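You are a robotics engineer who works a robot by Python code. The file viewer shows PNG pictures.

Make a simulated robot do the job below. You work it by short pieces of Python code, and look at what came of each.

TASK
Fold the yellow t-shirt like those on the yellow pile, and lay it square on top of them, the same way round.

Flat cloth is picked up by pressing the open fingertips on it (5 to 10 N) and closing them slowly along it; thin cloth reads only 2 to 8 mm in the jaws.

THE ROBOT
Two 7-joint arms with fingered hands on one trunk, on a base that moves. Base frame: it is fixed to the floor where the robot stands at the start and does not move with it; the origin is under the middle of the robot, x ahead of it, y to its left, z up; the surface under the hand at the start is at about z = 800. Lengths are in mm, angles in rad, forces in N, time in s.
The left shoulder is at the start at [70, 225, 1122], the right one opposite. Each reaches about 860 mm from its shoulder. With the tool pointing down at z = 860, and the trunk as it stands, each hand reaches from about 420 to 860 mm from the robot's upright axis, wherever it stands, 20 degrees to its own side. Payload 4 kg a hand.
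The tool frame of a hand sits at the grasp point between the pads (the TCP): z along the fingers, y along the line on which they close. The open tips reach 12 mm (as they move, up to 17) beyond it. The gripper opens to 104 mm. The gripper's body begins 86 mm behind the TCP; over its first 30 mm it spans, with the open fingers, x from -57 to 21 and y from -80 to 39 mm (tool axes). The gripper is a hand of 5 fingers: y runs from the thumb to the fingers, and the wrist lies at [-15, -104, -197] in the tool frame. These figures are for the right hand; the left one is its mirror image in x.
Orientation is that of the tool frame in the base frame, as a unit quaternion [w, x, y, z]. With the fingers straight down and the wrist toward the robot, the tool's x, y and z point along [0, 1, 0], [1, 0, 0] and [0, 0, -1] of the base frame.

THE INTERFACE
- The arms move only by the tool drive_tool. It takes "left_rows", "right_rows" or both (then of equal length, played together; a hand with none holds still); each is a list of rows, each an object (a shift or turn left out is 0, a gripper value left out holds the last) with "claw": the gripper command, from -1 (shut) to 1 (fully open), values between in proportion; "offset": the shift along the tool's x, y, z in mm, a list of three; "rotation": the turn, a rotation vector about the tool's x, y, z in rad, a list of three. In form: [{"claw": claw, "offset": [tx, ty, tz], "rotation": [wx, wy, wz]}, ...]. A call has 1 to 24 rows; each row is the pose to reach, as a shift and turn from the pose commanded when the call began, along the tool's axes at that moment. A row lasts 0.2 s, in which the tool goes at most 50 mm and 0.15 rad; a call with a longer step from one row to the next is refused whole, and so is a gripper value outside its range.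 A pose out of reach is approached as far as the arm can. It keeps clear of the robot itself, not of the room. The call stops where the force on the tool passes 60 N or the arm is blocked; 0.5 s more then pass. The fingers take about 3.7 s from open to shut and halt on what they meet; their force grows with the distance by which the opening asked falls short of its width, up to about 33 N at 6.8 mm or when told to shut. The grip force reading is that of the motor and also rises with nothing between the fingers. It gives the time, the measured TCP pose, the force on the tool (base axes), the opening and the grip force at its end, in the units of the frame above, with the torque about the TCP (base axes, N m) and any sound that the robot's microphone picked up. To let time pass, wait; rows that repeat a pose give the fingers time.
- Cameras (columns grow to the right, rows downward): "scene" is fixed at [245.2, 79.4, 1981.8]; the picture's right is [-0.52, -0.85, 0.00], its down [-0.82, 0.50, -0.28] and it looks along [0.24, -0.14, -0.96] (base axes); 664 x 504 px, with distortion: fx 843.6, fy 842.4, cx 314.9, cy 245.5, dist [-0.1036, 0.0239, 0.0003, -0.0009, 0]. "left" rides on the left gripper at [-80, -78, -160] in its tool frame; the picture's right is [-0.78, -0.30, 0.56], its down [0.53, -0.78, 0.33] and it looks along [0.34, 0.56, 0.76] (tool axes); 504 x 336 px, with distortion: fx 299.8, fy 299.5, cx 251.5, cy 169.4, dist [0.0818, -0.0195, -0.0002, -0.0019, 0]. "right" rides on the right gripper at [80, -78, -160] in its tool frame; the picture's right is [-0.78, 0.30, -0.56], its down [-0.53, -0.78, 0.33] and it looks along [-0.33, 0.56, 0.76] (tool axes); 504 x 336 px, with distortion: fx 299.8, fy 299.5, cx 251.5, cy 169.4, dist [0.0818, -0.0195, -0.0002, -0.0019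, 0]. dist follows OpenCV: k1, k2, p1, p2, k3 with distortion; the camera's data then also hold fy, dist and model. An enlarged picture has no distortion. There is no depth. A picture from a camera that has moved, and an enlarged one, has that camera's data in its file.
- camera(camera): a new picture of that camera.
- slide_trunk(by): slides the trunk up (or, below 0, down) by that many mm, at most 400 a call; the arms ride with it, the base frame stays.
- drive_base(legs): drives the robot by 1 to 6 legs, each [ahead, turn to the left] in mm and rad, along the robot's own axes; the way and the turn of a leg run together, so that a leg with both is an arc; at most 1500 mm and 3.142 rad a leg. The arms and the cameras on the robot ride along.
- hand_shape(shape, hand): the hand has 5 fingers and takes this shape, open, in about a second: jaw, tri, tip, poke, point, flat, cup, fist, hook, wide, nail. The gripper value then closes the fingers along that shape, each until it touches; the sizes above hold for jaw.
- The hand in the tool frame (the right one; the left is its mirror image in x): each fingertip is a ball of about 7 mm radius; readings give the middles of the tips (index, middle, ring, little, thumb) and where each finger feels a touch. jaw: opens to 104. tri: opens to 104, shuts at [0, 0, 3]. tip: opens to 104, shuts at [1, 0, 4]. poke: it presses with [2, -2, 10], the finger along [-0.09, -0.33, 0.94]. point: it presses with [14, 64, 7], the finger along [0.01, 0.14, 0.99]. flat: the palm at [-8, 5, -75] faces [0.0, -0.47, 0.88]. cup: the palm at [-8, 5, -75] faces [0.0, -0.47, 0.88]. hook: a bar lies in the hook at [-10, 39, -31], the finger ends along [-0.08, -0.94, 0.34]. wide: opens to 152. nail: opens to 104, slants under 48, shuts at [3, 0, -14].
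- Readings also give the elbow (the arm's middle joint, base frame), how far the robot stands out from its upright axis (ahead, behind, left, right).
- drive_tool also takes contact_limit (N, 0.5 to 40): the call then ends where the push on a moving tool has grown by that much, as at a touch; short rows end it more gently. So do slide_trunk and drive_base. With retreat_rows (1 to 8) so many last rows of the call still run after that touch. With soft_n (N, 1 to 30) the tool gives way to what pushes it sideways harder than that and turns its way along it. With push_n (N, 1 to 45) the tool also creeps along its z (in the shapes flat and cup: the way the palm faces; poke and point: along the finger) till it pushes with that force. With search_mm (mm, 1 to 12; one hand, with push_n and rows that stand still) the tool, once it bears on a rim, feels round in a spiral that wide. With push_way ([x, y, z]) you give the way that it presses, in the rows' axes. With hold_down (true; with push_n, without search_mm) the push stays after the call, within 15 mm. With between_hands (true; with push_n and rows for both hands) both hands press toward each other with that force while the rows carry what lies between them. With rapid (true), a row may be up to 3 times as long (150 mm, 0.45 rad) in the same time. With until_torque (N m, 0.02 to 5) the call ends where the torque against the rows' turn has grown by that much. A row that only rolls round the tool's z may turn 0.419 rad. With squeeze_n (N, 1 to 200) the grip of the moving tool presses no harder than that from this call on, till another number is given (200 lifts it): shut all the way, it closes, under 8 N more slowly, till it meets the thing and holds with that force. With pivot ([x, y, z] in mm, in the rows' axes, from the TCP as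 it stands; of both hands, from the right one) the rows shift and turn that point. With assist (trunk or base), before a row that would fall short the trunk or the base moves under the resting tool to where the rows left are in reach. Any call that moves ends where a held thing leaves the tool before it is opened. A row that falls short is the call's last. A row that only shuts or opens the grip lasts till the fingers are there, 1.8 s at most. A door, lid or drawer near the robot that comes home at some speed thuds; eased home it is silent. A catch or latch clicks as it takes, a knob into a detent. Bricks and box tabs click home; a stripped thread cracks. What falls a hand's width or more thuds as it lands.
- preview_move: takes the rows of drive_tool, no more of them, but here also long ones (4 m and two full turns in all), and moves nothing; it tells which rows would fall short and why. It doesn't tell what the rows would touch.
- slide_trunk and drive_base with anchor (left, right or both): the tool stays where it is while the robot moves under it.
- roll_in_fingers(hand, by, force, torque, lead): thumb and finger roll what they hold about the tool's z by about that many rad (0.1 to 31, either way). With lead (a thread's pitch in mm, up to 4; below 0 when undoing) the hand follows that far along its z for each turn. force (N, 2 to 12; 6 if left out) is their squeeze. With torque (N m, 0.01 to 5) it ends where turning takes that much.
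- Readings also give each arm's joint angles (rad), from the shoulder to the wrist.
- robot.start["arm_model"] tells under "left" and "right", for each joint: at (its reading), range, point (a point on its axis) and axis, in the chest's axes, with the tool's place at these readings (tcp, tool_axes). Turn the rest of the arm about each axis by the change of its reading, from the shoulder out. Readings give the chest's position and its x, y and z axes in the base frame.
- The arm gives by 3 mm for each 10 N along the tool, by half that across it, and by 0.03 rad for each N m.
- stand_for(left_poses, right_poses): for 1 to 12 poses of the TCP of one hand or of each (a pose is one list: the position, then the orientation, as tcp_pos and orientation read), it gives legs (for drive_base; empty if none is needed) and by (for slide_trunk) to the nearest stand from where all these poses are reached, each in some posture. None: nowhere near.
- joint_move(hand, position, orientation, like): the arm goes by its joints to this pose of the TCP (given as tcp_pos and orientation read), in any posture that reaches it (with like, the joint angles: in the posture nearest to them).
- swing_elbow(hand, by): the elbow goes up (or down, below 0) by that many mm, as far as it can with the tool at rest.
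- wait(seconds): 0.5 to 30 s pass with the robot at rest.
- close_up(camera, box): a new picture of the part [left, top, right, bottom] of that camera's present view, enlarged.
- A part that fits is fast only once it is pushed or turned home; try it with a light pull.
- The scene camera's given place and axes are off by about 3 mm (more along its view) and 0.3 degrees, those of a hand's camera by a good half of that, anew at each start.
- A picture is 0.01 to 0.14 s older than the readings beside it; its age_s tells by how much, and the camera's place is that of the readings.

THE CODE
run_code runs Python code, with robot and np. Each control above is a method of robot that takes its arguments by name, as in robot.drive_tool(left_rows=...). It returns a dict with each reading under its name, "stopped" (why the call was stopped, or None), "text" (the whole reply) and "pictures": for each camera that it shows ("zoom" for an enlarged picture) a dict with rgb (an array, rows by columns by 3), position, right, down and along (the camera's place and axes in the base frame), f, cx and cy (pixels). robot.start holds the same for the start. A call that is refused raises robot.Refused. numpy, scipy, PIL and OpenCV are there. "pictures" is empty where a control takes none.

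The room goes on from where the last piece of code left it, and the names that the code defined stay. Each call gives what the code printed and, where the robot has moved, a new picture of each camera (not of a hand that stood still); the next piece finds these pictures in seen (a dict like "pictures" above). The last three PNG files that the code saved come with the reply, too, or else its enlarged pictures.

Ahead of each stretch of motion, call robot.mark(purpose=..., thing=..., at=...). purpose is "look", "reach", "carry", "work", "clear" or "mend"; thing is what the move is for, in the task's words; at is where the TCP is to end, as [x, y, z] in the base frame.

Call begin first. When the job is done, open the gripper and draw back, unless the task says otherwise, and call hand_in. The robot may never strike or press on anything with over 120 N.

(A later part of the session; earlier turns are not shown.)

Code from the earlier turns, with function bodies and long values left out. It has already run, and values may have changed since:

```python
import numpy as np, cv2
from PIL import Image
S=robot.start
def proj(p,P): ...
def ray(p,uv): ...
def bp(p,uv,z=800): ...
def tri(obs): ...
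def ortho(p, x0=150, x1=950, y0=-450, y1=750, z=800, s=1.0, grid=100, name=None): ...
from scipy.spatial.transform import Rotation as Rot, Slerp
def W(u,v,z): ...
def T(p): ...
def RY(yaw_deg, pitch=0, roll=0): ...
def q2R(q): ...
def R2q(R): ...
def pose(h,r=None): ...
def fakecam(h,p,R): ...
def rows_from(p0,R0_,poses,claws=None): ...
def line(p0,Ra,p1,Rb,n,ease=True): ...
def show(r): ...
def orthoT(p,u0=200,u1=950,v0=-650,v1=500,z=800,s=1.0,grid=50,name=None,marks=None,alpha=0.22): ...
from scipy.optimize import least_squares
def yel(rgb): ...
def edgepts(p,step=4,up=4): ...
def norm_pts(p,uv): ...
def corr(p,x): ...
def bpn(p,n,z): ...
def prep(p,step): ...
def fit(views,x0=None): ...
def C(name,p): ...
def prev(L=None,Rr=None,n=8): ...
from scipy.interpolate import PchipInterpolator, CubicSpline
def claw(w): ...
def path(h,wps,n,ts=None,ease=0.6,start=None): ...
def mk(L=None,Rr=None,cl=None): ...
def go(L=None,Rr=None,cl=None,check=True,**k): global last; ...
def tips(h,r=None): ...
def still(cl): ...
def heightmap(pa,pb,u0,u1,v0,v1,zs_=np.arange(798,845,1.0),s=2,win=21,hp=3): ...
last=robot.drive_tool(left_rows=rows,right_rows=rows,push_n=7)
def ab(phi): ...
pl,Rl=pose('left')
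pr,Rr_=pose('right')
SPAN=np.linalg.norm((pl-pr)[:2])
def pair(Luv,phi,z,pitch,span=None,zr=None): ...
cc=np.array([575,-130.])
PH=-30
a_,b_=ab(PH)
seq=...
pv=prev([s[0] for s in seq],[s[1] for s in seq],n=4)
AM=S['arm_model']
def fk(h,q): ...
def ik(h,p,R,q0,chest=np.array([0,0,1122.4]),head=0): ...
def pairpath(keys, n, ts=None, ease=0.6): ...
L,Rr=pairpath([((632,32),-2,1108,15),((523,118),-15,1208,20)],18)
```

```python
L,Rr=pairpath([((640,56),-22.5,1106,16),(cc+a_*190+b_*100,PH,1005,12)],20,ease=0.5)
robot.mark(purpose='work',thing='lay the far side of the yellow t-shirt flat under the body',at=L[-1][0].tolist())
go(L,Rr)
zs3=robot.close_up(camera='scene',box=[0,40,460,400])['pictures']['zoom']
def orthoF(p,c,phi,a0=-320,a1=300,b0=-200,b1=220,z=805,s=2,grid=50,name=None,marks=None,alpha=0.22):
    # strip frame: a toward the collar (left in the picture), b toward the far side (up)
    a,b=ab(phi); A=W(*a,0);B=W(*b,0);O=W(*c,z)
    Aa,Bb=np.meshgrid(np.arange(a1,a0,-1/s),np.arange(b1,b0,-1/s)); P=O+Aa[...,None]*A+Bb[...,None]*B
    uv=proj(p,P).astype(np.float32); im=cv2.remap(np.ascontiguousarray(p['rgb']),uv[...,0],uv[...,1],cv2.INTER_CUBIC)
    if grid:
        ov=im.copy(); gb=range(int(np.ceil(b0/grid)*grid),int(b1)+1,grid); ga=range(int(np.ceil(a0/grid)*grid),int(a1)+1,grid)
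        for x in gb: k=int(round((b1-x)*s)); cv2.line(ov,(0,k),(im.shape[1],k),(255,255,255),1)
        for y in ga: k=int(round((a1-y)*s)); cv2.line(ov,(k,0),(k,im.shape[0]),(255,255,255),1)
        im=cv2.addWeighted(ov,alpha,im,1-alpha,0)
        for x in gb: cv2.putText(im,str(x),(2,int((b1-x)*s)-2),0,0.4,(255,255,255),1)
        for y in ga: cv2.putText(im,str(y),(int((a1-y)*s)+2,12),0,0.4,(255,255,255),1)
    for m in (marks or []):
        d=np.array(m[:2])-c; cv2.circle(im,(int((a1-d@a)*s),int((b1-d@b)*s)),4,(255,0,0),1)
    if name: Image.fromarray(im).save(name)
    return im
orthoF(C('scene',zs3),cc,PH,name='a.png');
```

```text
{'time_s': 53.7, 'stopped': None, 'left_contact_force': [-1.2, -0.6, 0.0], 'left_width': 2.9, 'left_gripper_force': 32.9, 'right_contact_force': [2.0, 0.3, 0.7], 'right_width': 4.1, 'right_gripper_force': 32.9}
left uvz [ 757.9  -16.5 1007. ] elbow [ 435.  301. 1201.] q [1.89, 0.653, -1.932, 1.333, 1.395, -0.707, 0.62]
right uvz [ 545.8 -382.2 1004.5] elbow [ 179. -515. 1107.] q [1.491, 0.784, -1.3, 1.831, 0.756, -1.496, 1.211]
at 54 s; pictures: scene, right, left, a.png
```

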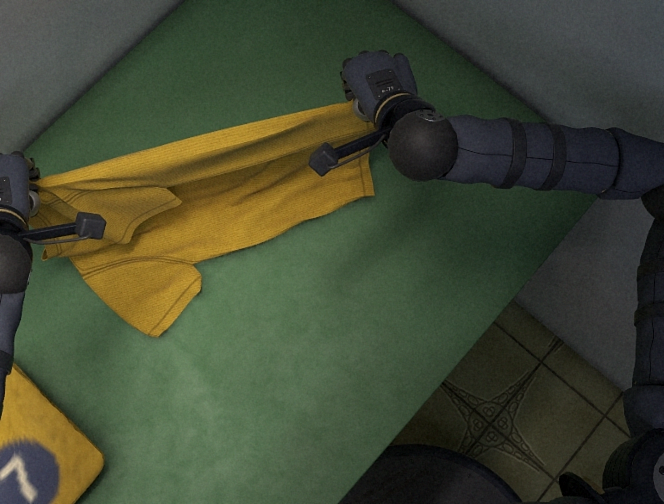

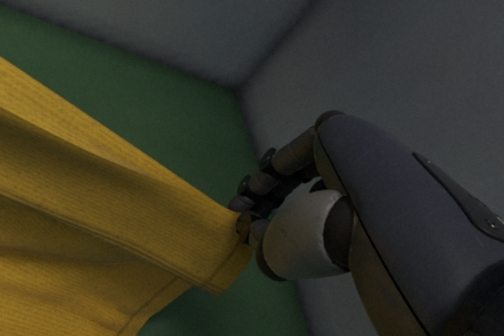

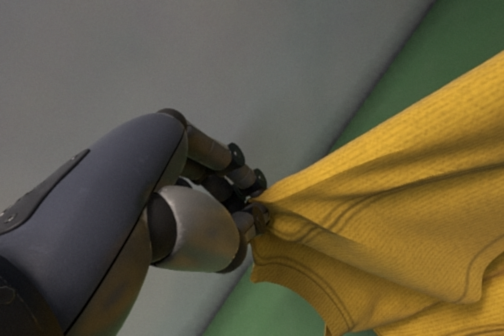

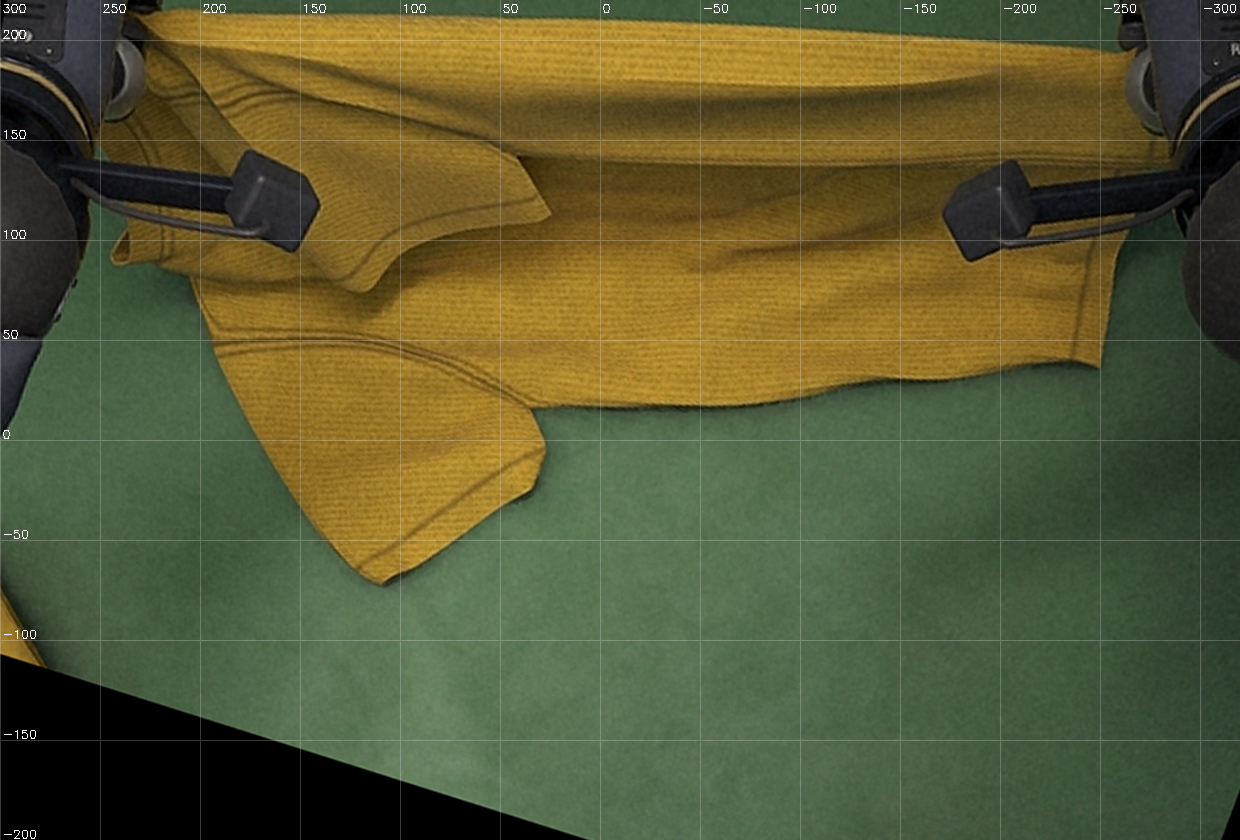

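```python
P9=dict(seen)
zs=robot.close_up(camera='scene',box=[30,160,230,350])['pictures']['zoom']
zl=robot.close_up(camera='left',box=[330,210,504,336])['pictures']['zoom']
def AB(p,c=None,phi=None):
    c=cc if c is None else c; a,b=ab(PH if phi is None else phi); t=T(p); d=t[:2]-c; return np.array([d@a,d@b,t[2]])
X,e=tri([(C('scene',P9['scene']),(127,244)),(C('left',P9['left']),(478,303))]);print(AB(X).round(),e)
```

```text
[112.  58. 851.] [array([0. , 0.1]), array([-0.,  0.])]
at 54 s; pictures: 091_zoom.png, 092_zoom.png
```

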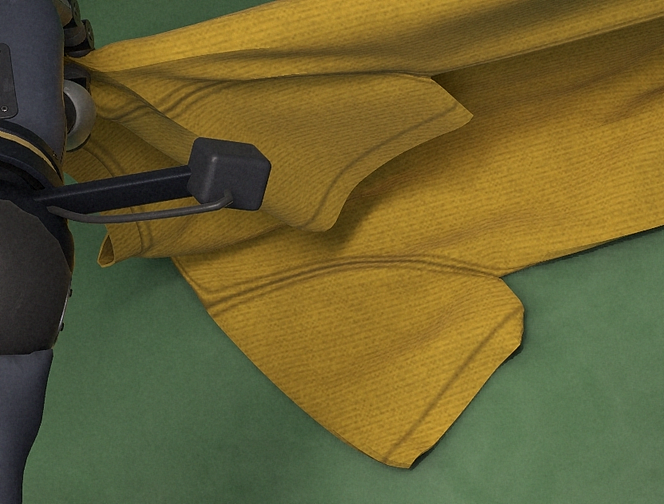

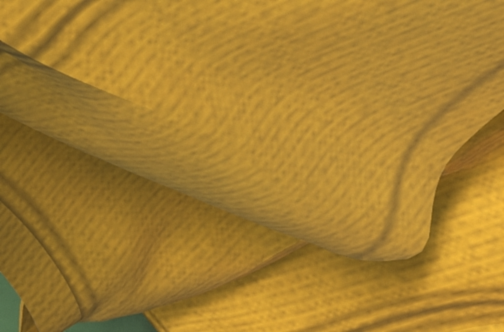

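```python
def key(b,z,pit,dphi=0): return (cc+a_*190+b_*b,PH+dphi,z,pit)
L,Rr=pairpath([key(122,964,12),key(45,928,15),key(-60,846,21,0.6),key(-84,829,24,0.8)],24,ts=np.array([0.2,0.48,0.88,1.0]),ease=0.35)
robot.mark(purpose='work',thing='fold the near side of the yellow t-shirt under',at=L[-1][0].tolist())
print(AB(L[-1][0]),AB(Rr[-1][0]))
go(L,Rr)
zs3=robot.close_up(camera='scene',box=[0,60,460,420])['pictures']['zoom']
orthoF(C('scene',zs3),cc,PH,z=815,name='a.png');
```

```text
[190. -84. 829.] [-231.7751108   -78.11052576  829.        ]
{'time_s': 59.6, 'stopped': None, 'left_contact_force': [-0.5, -1.5, 2.5], 'left_width': 2.9, 'left_gripper_force': 32.9, 'right_contact_force': [2.5, 0.7, 0.5], 'right_width': 4.1, 'right_gripper_force': 33.1}
left uvz [597.1  76.2 830. ] elbow [ 347.  443. 1086.] q [1.346, 1.182, -1.847, 2.087, 0.028, -0.691, 1.548]
right uvz [ 390.7 -291.   830.4] elbow [ 137. -513. 1002.] q [1.051, 0.822, -1.679, 2.382, -0.059, -1.759, 1.758]
at 60 s; pictures: scene, right, left, a.png
```

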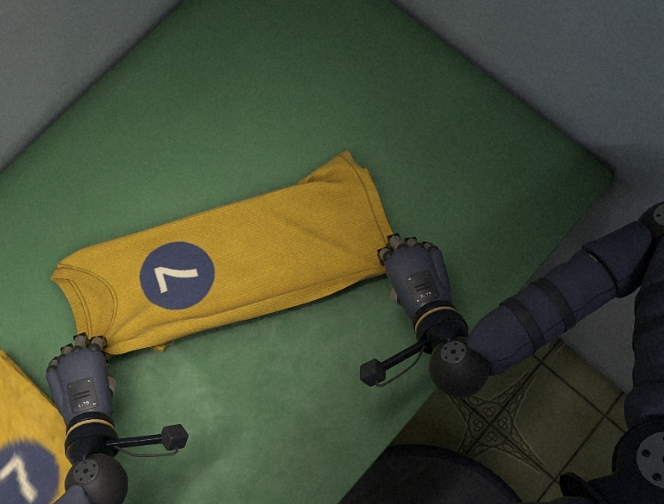

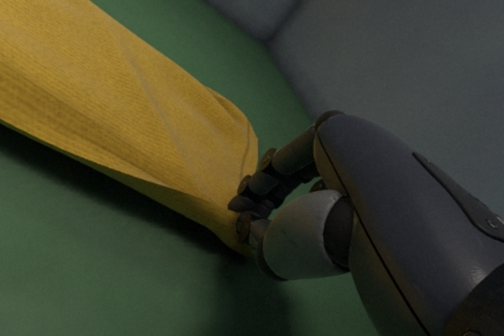

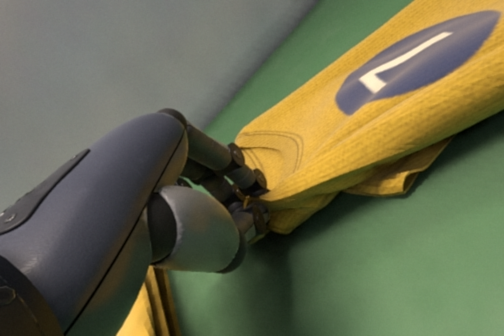

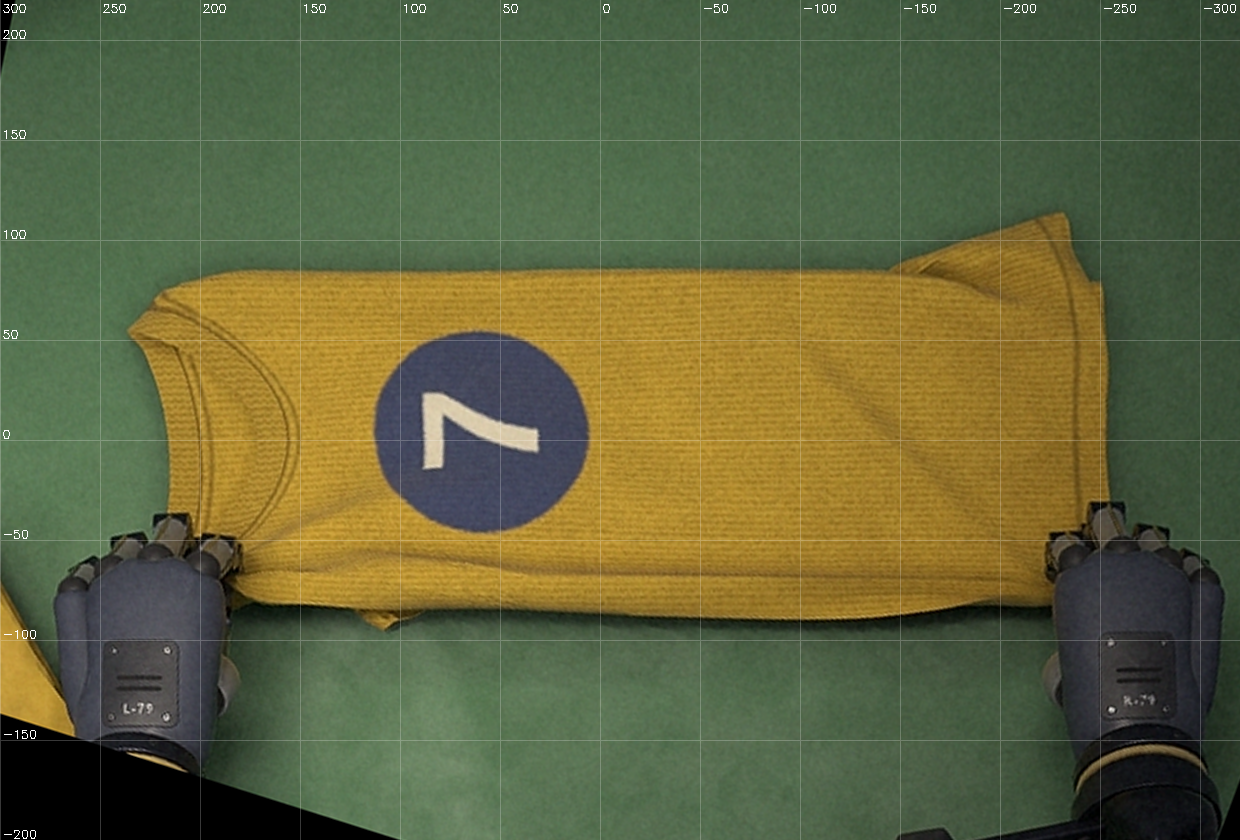

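```python
P10=dict(seen)
zl=robot.close_up(camera='left',box=[225,0,504,260])['pictures']['zoom']
zr=robot.close_up(camera='right',box=[0,0,290,270])['pictures']['zoom']
Image.fromarray(np.hstack([zl['rgb'],zr['rgb']])).resize((1512,504)).save('a.png')
zl2=robot.close_up(camera='left',box=[250,120,460,250])['pictures']['zoom']
zr2=robot.close_up(camera='right',box=[140,80,290,180])['pictures']['zoom']
Image.fromarray(np.hstack([zl2['rgb'],zr2['rgb']])).resize((1512,504)).save('b.png')
zsA=robot.close_up(camera='scene',box=[40,205,250,365])['pictures']['zoom']
zsB=robot.close_up(camera='scene',box=[220,140,430,320])['pictures']['zoom']
Image.fromarray(np.hstack([zsA['rgb'],zsB['rgb']])).save('c.png')
def hmapF(pa,pb,c,phi,a0,a1,b0,b1,zs_=np.arange(798,865,1.0),s=2,win=21,hp=3,da=15,db=10,thr=0.35):
    sc_=[]
    for z in zs_:
        a,b=[np.log(orthoF(p,c,phi,a0,a1,b0,b1,z=z,s=s,grid=0).astype(np.float32)[...,:2].sum(2)+20) for p in(pa,pb)]
        a=cv2.GaussianBlur(a,(0,0),1.0)-cv2.GaussianBlur(a,(0,0),hp*s); b=cv2.GaussianBlur(b,(0,0),1.0)-cv2.GaussianBlur(b,(0,0),hp*s)
        a=np.clip(a,-.05,.05);b=np.clip(b,-.05,.05)
        f=lambda x:cv2.GaussianBlur(x,(0,0),win*s/4)
        sc_.append(f(a*b)/np.sqrt(f(a*a)*f(b*b)+1e-12))
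    sc_=np.array(sc_); H,Q=zs_[sc_.argmax(0)],sc_.max(0)
    print('a    ',' '.join('%4d'%x for x in np.arange(a1-5,a0,-da)))
    for i in range(5*s,H.shape[0],db*s): print('%5d'%(b1-i/s),' '.join('%4d'%(h-800) if q>thr else '   .' for h,q in zip(H[i,5*s::da*s],Q[i,5*s::da*s])))
hmapF(C('scene',zsA),C('left',zl),cc,PH,-10,240,-100,95)
hmapF(C('scene',zsB),C('right',zr),cc,PH,-260,-30,-100,115)
```

```text
a      235  220  205  190  175  160  145  130  115  100   85   70   55   40   25   10   -5
   90    .    .   22   20   18   18   17   17   17   17   17   17   16   16   16    .    .
   80    .   21   22   20   18   18   17   17   17   17   17   17   16   16   17    .   -1
   70    .    .   22   21   19    .    .   17   17   17   18   44   16   17    .    .    .
   60    .    .   22    .    .    .    .    .    .    .   11    9    9    8    7    .    .
   50    .    .    .   15   13    .   12   12   13   14   11    9    9    8    8    .    .
   40    8   40    8    .   11   10   11   11   13   14   13   35    .    8    8    8    .
   30    .   41   10   10    9    9   10    .   16   15   17    .    .    .    9    9    .
   20    .   45   12    6    9    9   10    .   17   16   17   18   18    .    .   10    .
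   10    .   51   55   11    4    9   11    .   16   18   17   18   19   19    .   12    .
    0    .   17   63    .    4   11   13   15   15   17   17   19   20   20   19   14    .
  -10    .    .    .    7    .   12   13   15   15   21   20   20   37   22   46   16    .
  -20    .    .    .    7    .   12   13    .   17    .   21    .    .   22   22   19    .
  -30    .    .    .    .    .   11    .    .    .    .    .    .    .   24   25   24    .
  -40    .    .    .   10    .    .    .   27    .   28   28   26   24   24   26    .    .
  -50    .    .    .    .    .   27    .   27    .    .   28   26   24   24    .    .    .
  -60    9    .    .    .   48   15   13    .   35   36   11   46   -2    .    .    .    .
  -70    9   -1    .    .    6    .   12    .    .   51    .   57   39    .    .    .    .
  -80    7    0   -2    .    8   12   35   32   28    1   18   15   15    .    .    .    .
  -90    7   -1   -2    .   -1   -1    1    3    5    1    3    3   16    .    .    .    .
a      -35  -50  -65  -80  -95 -110 -125 -140 -155 -170 -185 -200 -215 -230 -245
  110    .    .    .    .   25    .    .    .    .   15   16   15   13    8    .
  100    .    .    .    .    .    .    .    .   18   16   16   15    .    5   13
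   90    .    .   17   17   18   19   20   21   18   16    .    .    .    .   13
   80    .    .   17   17   18   19   20   21   22    .   20    .    .   15   13
   70    .    .    .    .    .   20    .    .    .    .   21   21    .   14   12
   60    .    .    .    .    .    .    .    .    .    .    .   33    .   13   11
   50    .    .    .    .    .    .    .    .    .    .    .    .    .   12   10
   40    .    .    .    .    .    .    .    .    .    .    .    .    .    9    9
   30    .    .    .    .    .    .    .    .    .    .    .    .    .    6    6
   20    .    .    .    .    .    .    .    .    .    .    .    .    .    8    5
   10    .    .    .    .    .    .    .    .    .    .    .    .    .   38    .
    0    .    .    .   27    .    .    .    .    .    .    .   10   11   39   51
  -10    .    .    .   29    5    .    .    .    .    .    .    .    .   39    .
  -20    .    .    .    .   38    .    .    .    .    .    .    .    .   39    .
  -30    .    .    .    .   40    .    .    .    .    .    .   14   14   57    .
  -40    .    .    .    .   38    .    .    .    .    .    .    .   14    .    .
  -50    .    .    .    .    .    .    .    .    .    .    .    .   34    .    .
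  -60    .    .    .    .    .    .    .    .    .    .    .    .   30    .    .
  -70    .    .    .    .   27   13    .    .   -1    .   29   10   25   29    .
  -80    .    .    .    .   14   18   18   24   25   14   13   13   14   29    .
  -90    .    .    .    .   15   16   17    1    1   -1   -1    0    0   26    .
at 60 s; pictures: a.png, b.png, c.png
```

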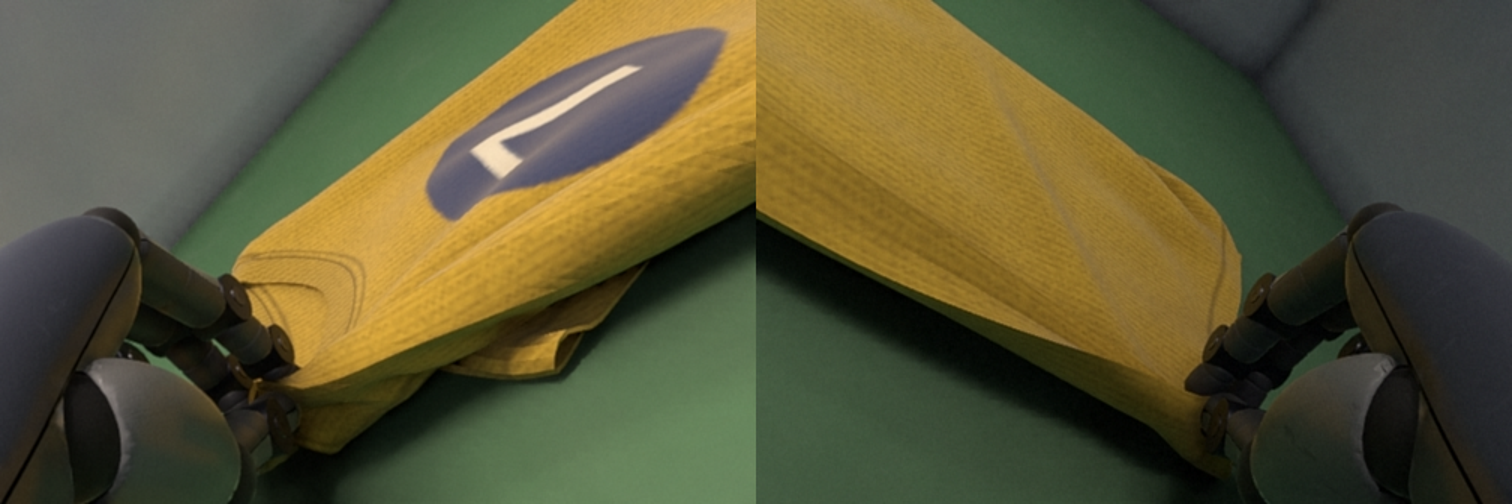

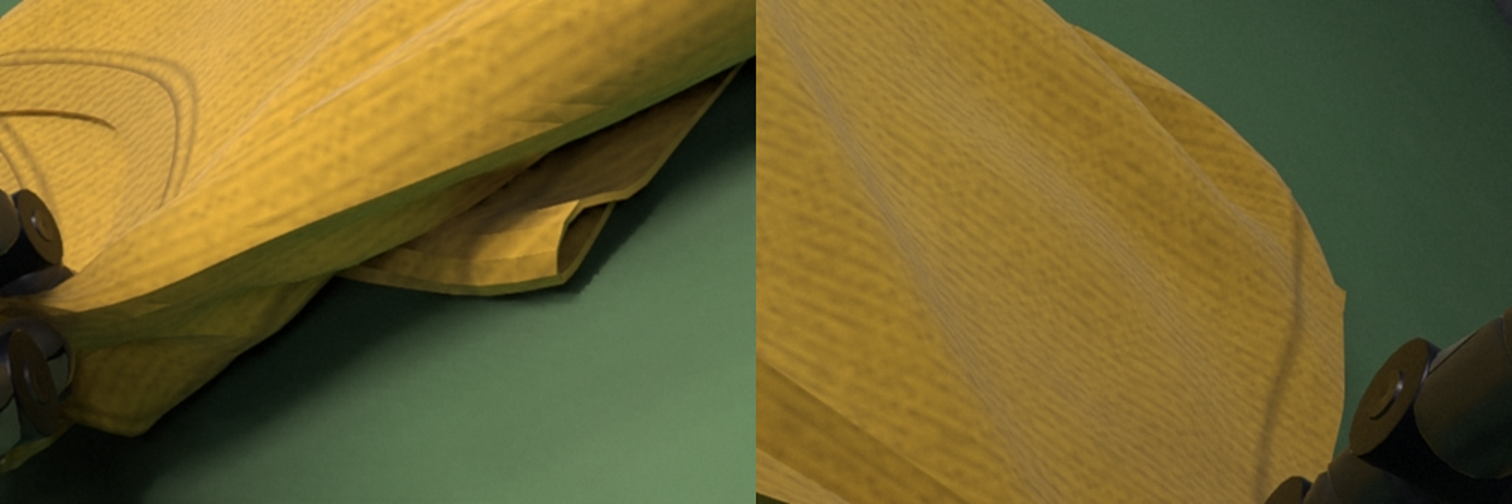

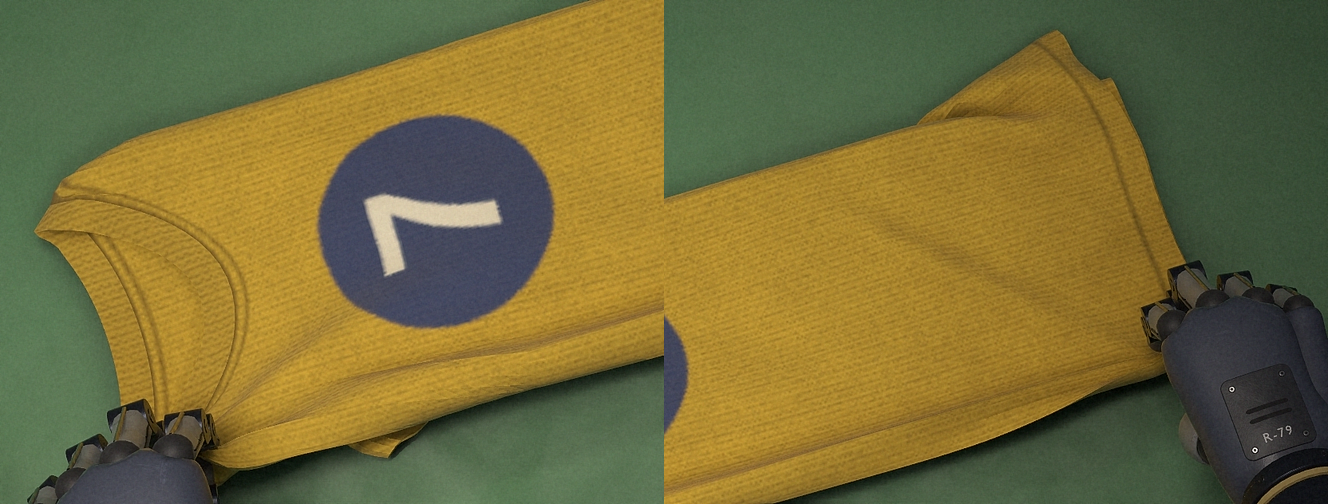

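```python
def fromAB(a,b,z): return W(*(cc+a_*a+b_*b),z)
def pair2(k,n,ts,ease=0.5):
    # k rows: b_left,z_left,b_right,z_right,pitch; the span is kept
    pl,Rl=pose('left');pr,_=pose('right'); l,r=AB(pl),AB(pr); pit0=np.degrees(np.arcsin(np.hypot(Rl[0,2],Rl[1,2])))
    K=np.array([[l[1],l[2],r[1],r[2],pit0]]+list(k),float); ts=np.r_[0,ts]/ts[-1]; f=PchipInterpolator(ts,K); L=[];Rr=[]
    for i in range(1,n+1):
        t=i/n; t=min(1,(1-ease)*t+ease*(3*t*t-2*t**3)); bl,zl_,br,zr_,pit=f(t)
        da=np.sqrt(SPAN**2-(bl-br)**2-(zl_-zr_)**2)
        L.append((fromAB(190,bl,zl_),RY(PH,pit))); Rr.append((fromAB(190-da,br,zr_),RY(PH,pit)))
    return L,Rr
L,Rr=pair2([(5,930,15,922,20),(85,1006,95,990,18),(116,1009,118,990,18)],20,np.array([0.45,0.86,1.0]))
robot.mark(purpose='mend',thing='the yellow t-shirt: raise the body to set the far fold straight',at=L[-1][0].tolist())
go(L,Rr)
zs3=robot.close_up(camera='scene',box=[0,40,460,400])['pictures']['zoom']
orthoF(C('scene',zs3),cc,PH,name='a.png');
```

```text
{'time_s': 65.0, 'stopped': None, 'left_contact_force': [-0.6, -2.8, 1.0], 'left_width': 2.9, 'left_gripper_force': 32.8, 'right_contact_force': [1.9, 1.1, 0.0], 'right_width': 4.1, 'right_gripper_force': 32.8}
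left uvz [ 770.7  -22.5 1008.5] elbow [ 435.  303. 1197.] q [1.864, 0.665, -1.941, 1.353, 1.248, -0.6, 0.733]
right uvz [ 561.2 -389.5  991.3] elbow [ 177. -516. 1097.] q [1.435, 0.789, -1.332, 1.841, 0.595, -1.424, 1.265]
at 65 s; pictures: scene, right, left, a.png
```

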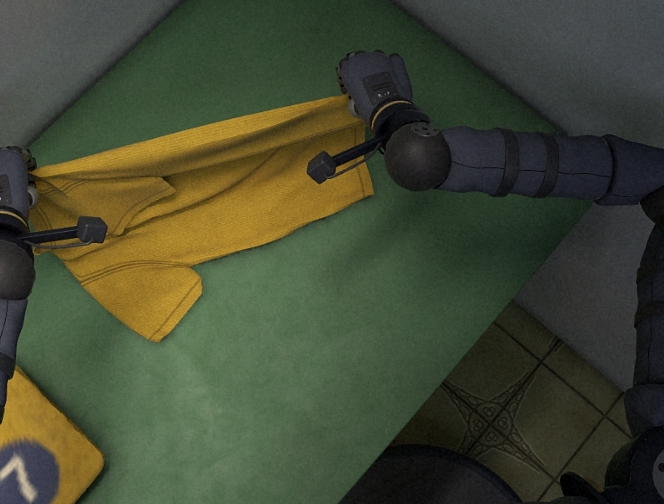

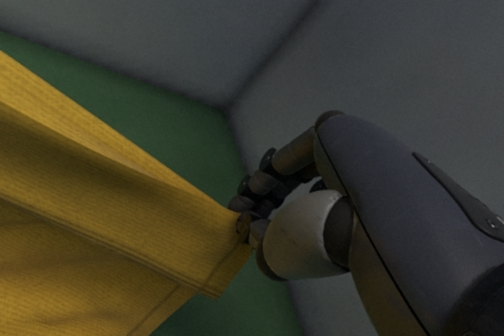

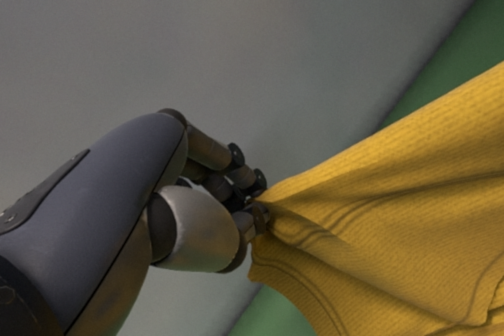

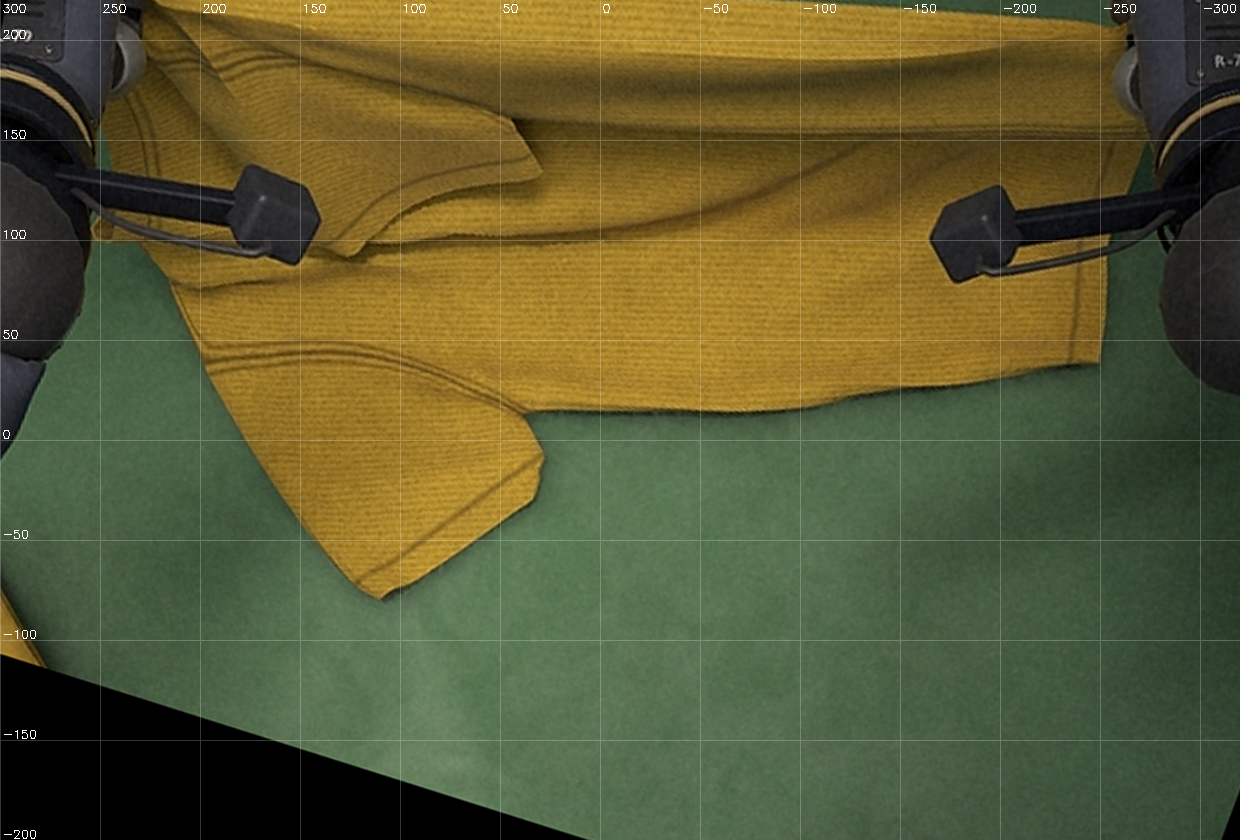

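```python
P11=dict(seen)
zs=robot.close_up(camera='scene',box=[30,150,260,350])['pictures']['zoom']
zs2=robot.close_up(camera='scene',box=[180,90,400,270])['pictures']['zoom']
zr=robot.close_up(camera='right',box=[0,190,240,336])['pictures']['zoom']
```

```text
at 65 s; pictures: 107_zoom.png, 108_zoom.png, 109_zoom.png
```

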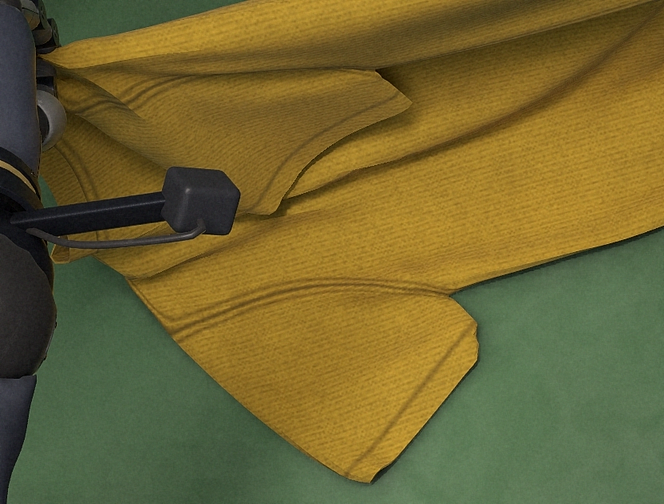

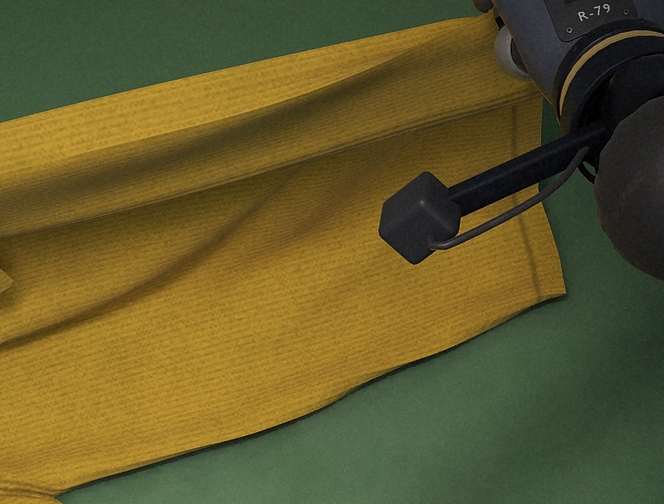

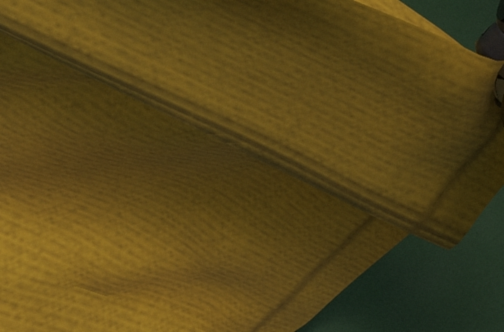

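```python
L,Rr=pair2([(22,1092,30,1080,18),(112,1013,114,996,16)],24,np.array([0.48,1.0]),ease=0.3)
robot.mark(purpose='mend',thing='the yellow t-shirt: hang out the kink in the far side',at=L[-1][0].tolist())
go(L,Rr)
zs3=robot.close_up(camera='scene',box=[0,40,460,400])['pictures']['zoom']
orthoF(C('scene',zs3),cc,PH,name='a.png');
```

```text
{'time_s': 70.5, 'stopped': None, 'left_contact_force': [0.0, -1.4, 1.4], 'left_width': 2.9, 'left_gripper_force': 32.7, 'right_contact_force': [0.3, 0.2, 0.0], 'right_width': 4.1, 'right_gripper_force': 33.1}
left uvz [ 767.   -21.7 1013.4] elbow [ 435.  301. 1200.] q [1.881, 0.654, -1.932, 1.332, 1.339, -0.644, 0.66]
right uvz [ 557.9 -387.2  996.3] elbow [ 178. -515. 1101.] q [1.459, 0.784, -1.321, 1.829, 0.66, -1.443, 1.241]
at 71 s; pictures: scene, right, left, a.png
```

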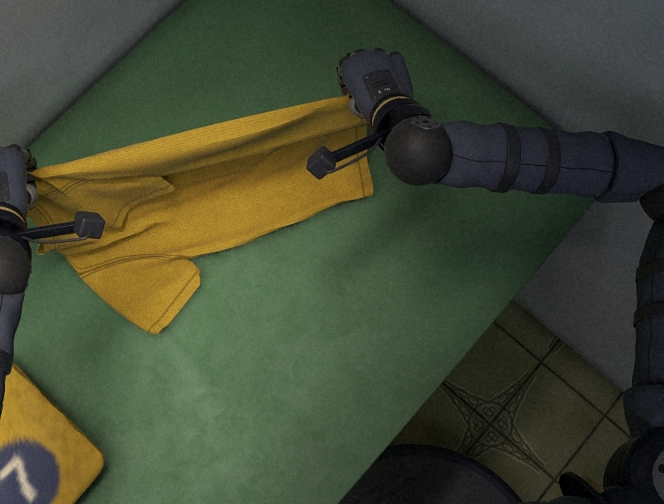

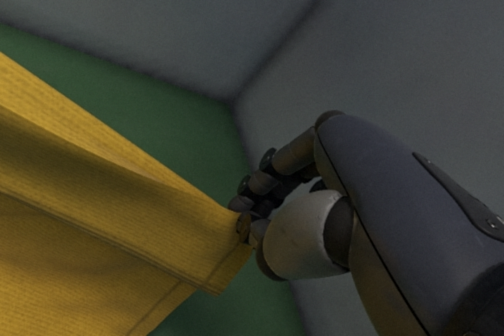

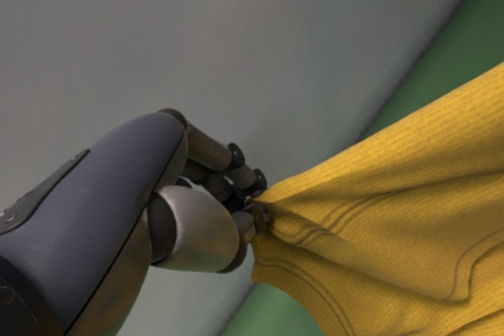

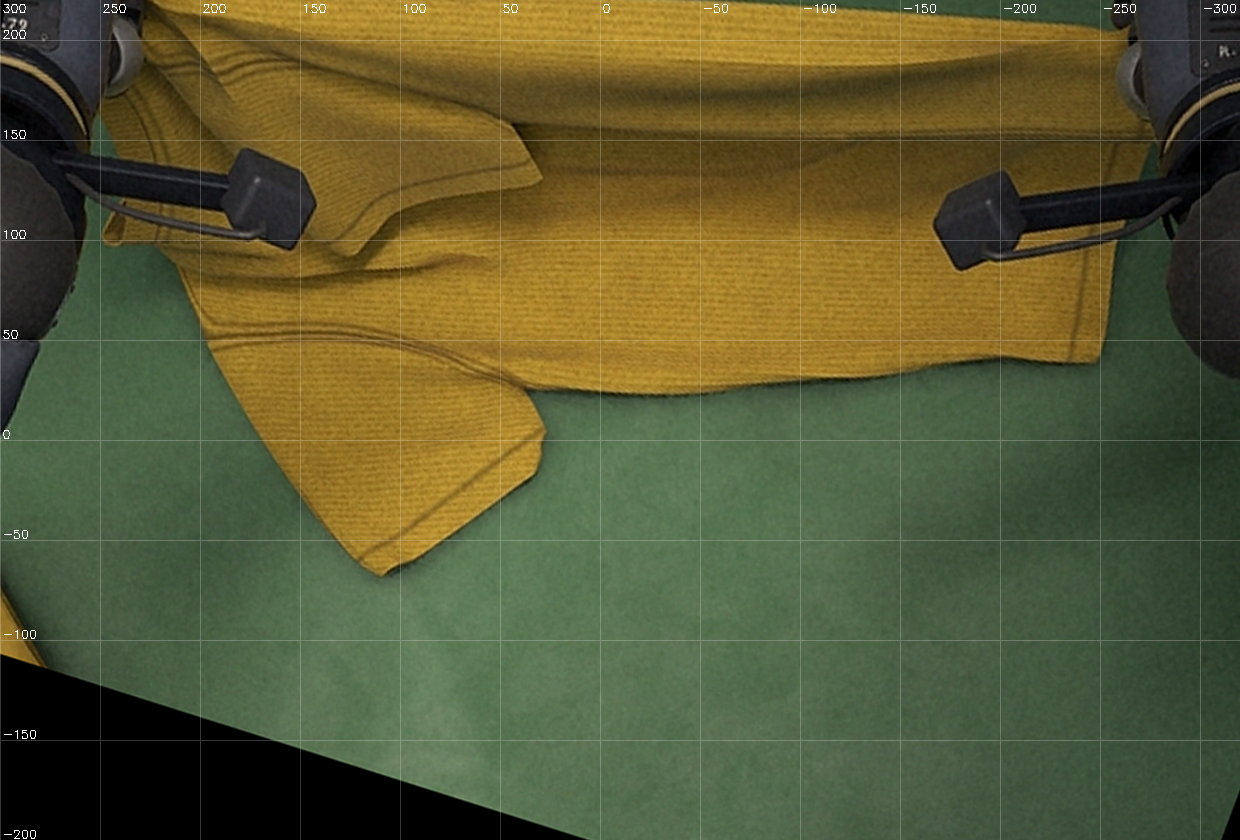

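```python
L,Rr=pair2([(86,1002,92,989,16),(0,918,8,912,19),(-72,843,-63,841,23),(-88,828,-79,827,25)],24,np.array([0.12,0.53,0.9,1.0]),ease=0.4)
robot.mark(purpose='work',thing='fold the near side of the yellow t-shirt under',at=L[-1][0].tolist())
go(L,Rr)
zs3=robot.close_up(camera='scene',box=[0,60,460,420])['pictures']['zoom']
orthoF(C('scene',zs3),cc,PH,z=815,name='a.png');
```

```text
{'time_s': 76.9, 'stopped': None, 'left_contact_force': [-1.3, -2.3, 1.5], 'left_width': 2.9, 'left_gripper_force': 33.3, 'right_contact_force': [2.7, -0.1, 0.3], 'right_width': 3.6, 'right_gripper_force': 33.1}
left uvz [592.7  79.  828.4] elbow [ 343.  446. 1087.] q [1.351, 1.197, -1.868, 2.1, -0.017, -0.679, 1.574]
right uvz [ 390.1 -291.2  827.2] elbow [ 138. -511.  998.] q [1.038, 0.812, -1.695, 2.375, -0.099, -1.777, 1.77]
at 77 s; pictures: scene, right, left, a.png
```

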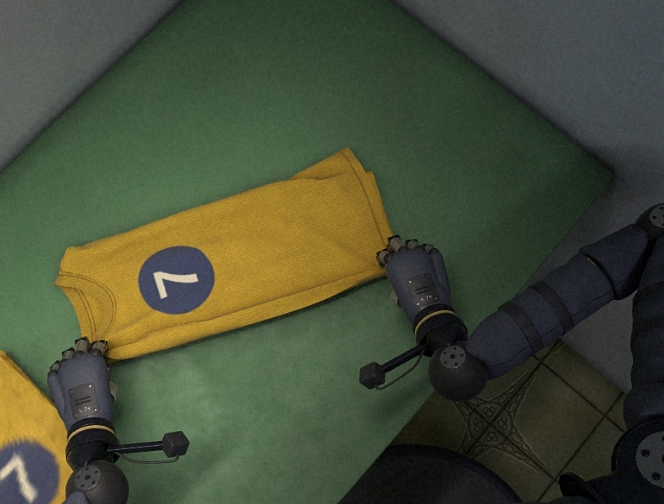

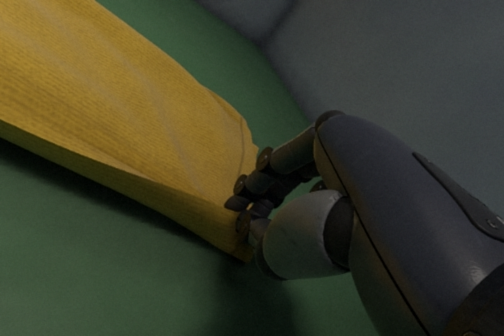

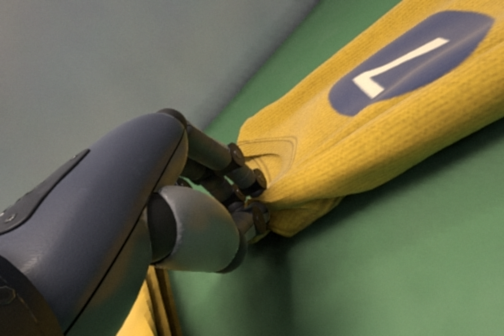

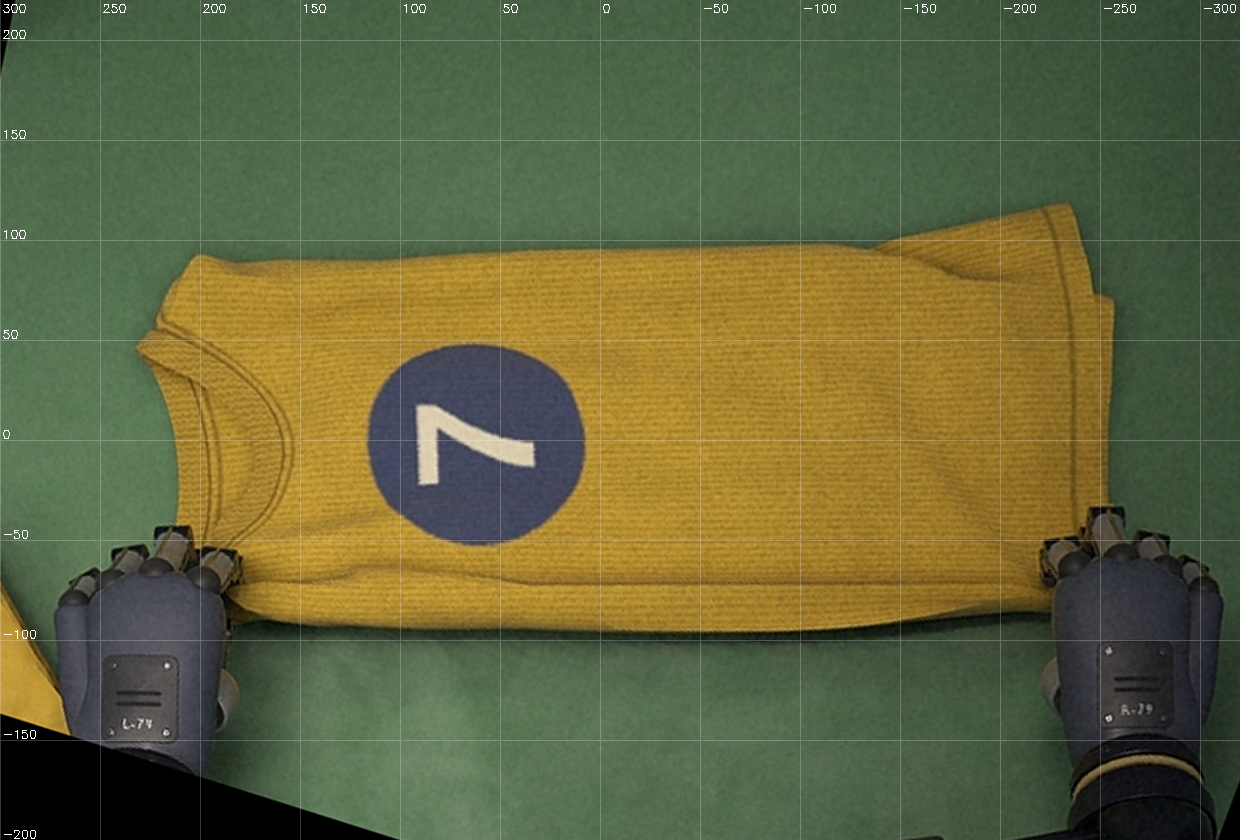

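```python
L,Rr=pair2([(-90,826,-90,825,25)],4,np.array([1.0]))
robot.mark(purpose='work',thing='straighten the near fold of the yellow t-shirt',at=Rr[-1][0].tolist())
go(L+[L[-1]],Rr+[Rr[-1]],[None]*4+[claw(28)])
l,r=AB(pose('left')[0]),AB(pose('right')[0])
L=path('left',[(fromAB(192,l[1]-14,858),RY(PH,24)),(fromAB(185,l[1]-30,925),RY(PH+5,15))],9,ts=np.array([0.42,1]))
Rr=path('right',[(fromAB(r[0]-2,r[1]-10,858),RY(PH,22)),(fromAB(r[0]+5,r[1]-5,925),RY(PH+15,10))],9,ts=np.array([0.42,1]))
robot.mark(purpose='clear',thing='the yellow t-shirt, near fold',at=L[-1][0].tolist())
go(L,Rr,[claw(w) for w in(32,36,40,44,48,52,52,52,52)])
zs3=robot.close_up(camera='scene',box=[0,60,460,420])['pictures']['zoom']
orthoF(C('scene',zs3),cc,PH,z=815,name='a.png');
```

```text
{'time_s': 79.2, 'stopped': None, 'left_contact_force': [-1.3, -0.9, 1.5], 'left_width': 27.7, 'left_gripper_force': 0.1, 'right_contact_force': [2.5, -0.3, -0.3], 'right_width': 27.9, 'right_gripper_force': 0.1}
left uvz [592.1  78.8 826.1] elbow [ 343.  447. 1084.] q [1.333, 1.199, -1.861, 2.098, -0.047, -0.677, 1.595]
right uvz [ 381.5 -285.4  824.6] elbow [ 141. -506.  990.] q [1.016, 0.791, -1.709, 2.389, -0.134, -1.826, 1.777]
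right hand would fall short: row 6, 7, 8 (row 6: joint 4 at its end (1 is at the shoulder); short by 15.0 mm and 0.07 rad; another posture of the arm reaches the last pose; with assist the robot looks for a place from which the rows are in reach)
left fingertips at the last pose, as now bent (base frame): [[535.0, 237.0, 927.0], [538.0, 254.0, 927.0], [539.0, 271.0, 931.0], [541.0, 284.0, 943.0], [495.0, 249.0, 916.0]]
right fingertips at the last pose, as now bent (base frame): [[464.0, -154.0, 924.0], [464.0, -171.0, 924.0], [464.0, -188.0, 927.0], [465.0, -203.0, 941.0], [422.0, -161.0, 918.0]]
Traceback (most recent call last):
  File "code38", line 9, in <module>
    go(L,Rr,[claw(w) for w in(32,36,40,44,48,52,52,52,52)])
    ~~^^^^^^^^^^^^^^^^^^^^^^^^^^^^^^^^^^^^^^^^^^^^^^^^^^^^^
  File "code11", line 28, in go
    if 'every row is in reach' not in pv['text']: print(pv['text']); raise RuntimeError('not in reach')
                                                                     ^^^^^^^^^^^^^^^^^^^^^^^^^^^^^^^^^^
RuntimeError: not in reach
at 79 s; pictures: scene, right, left
```

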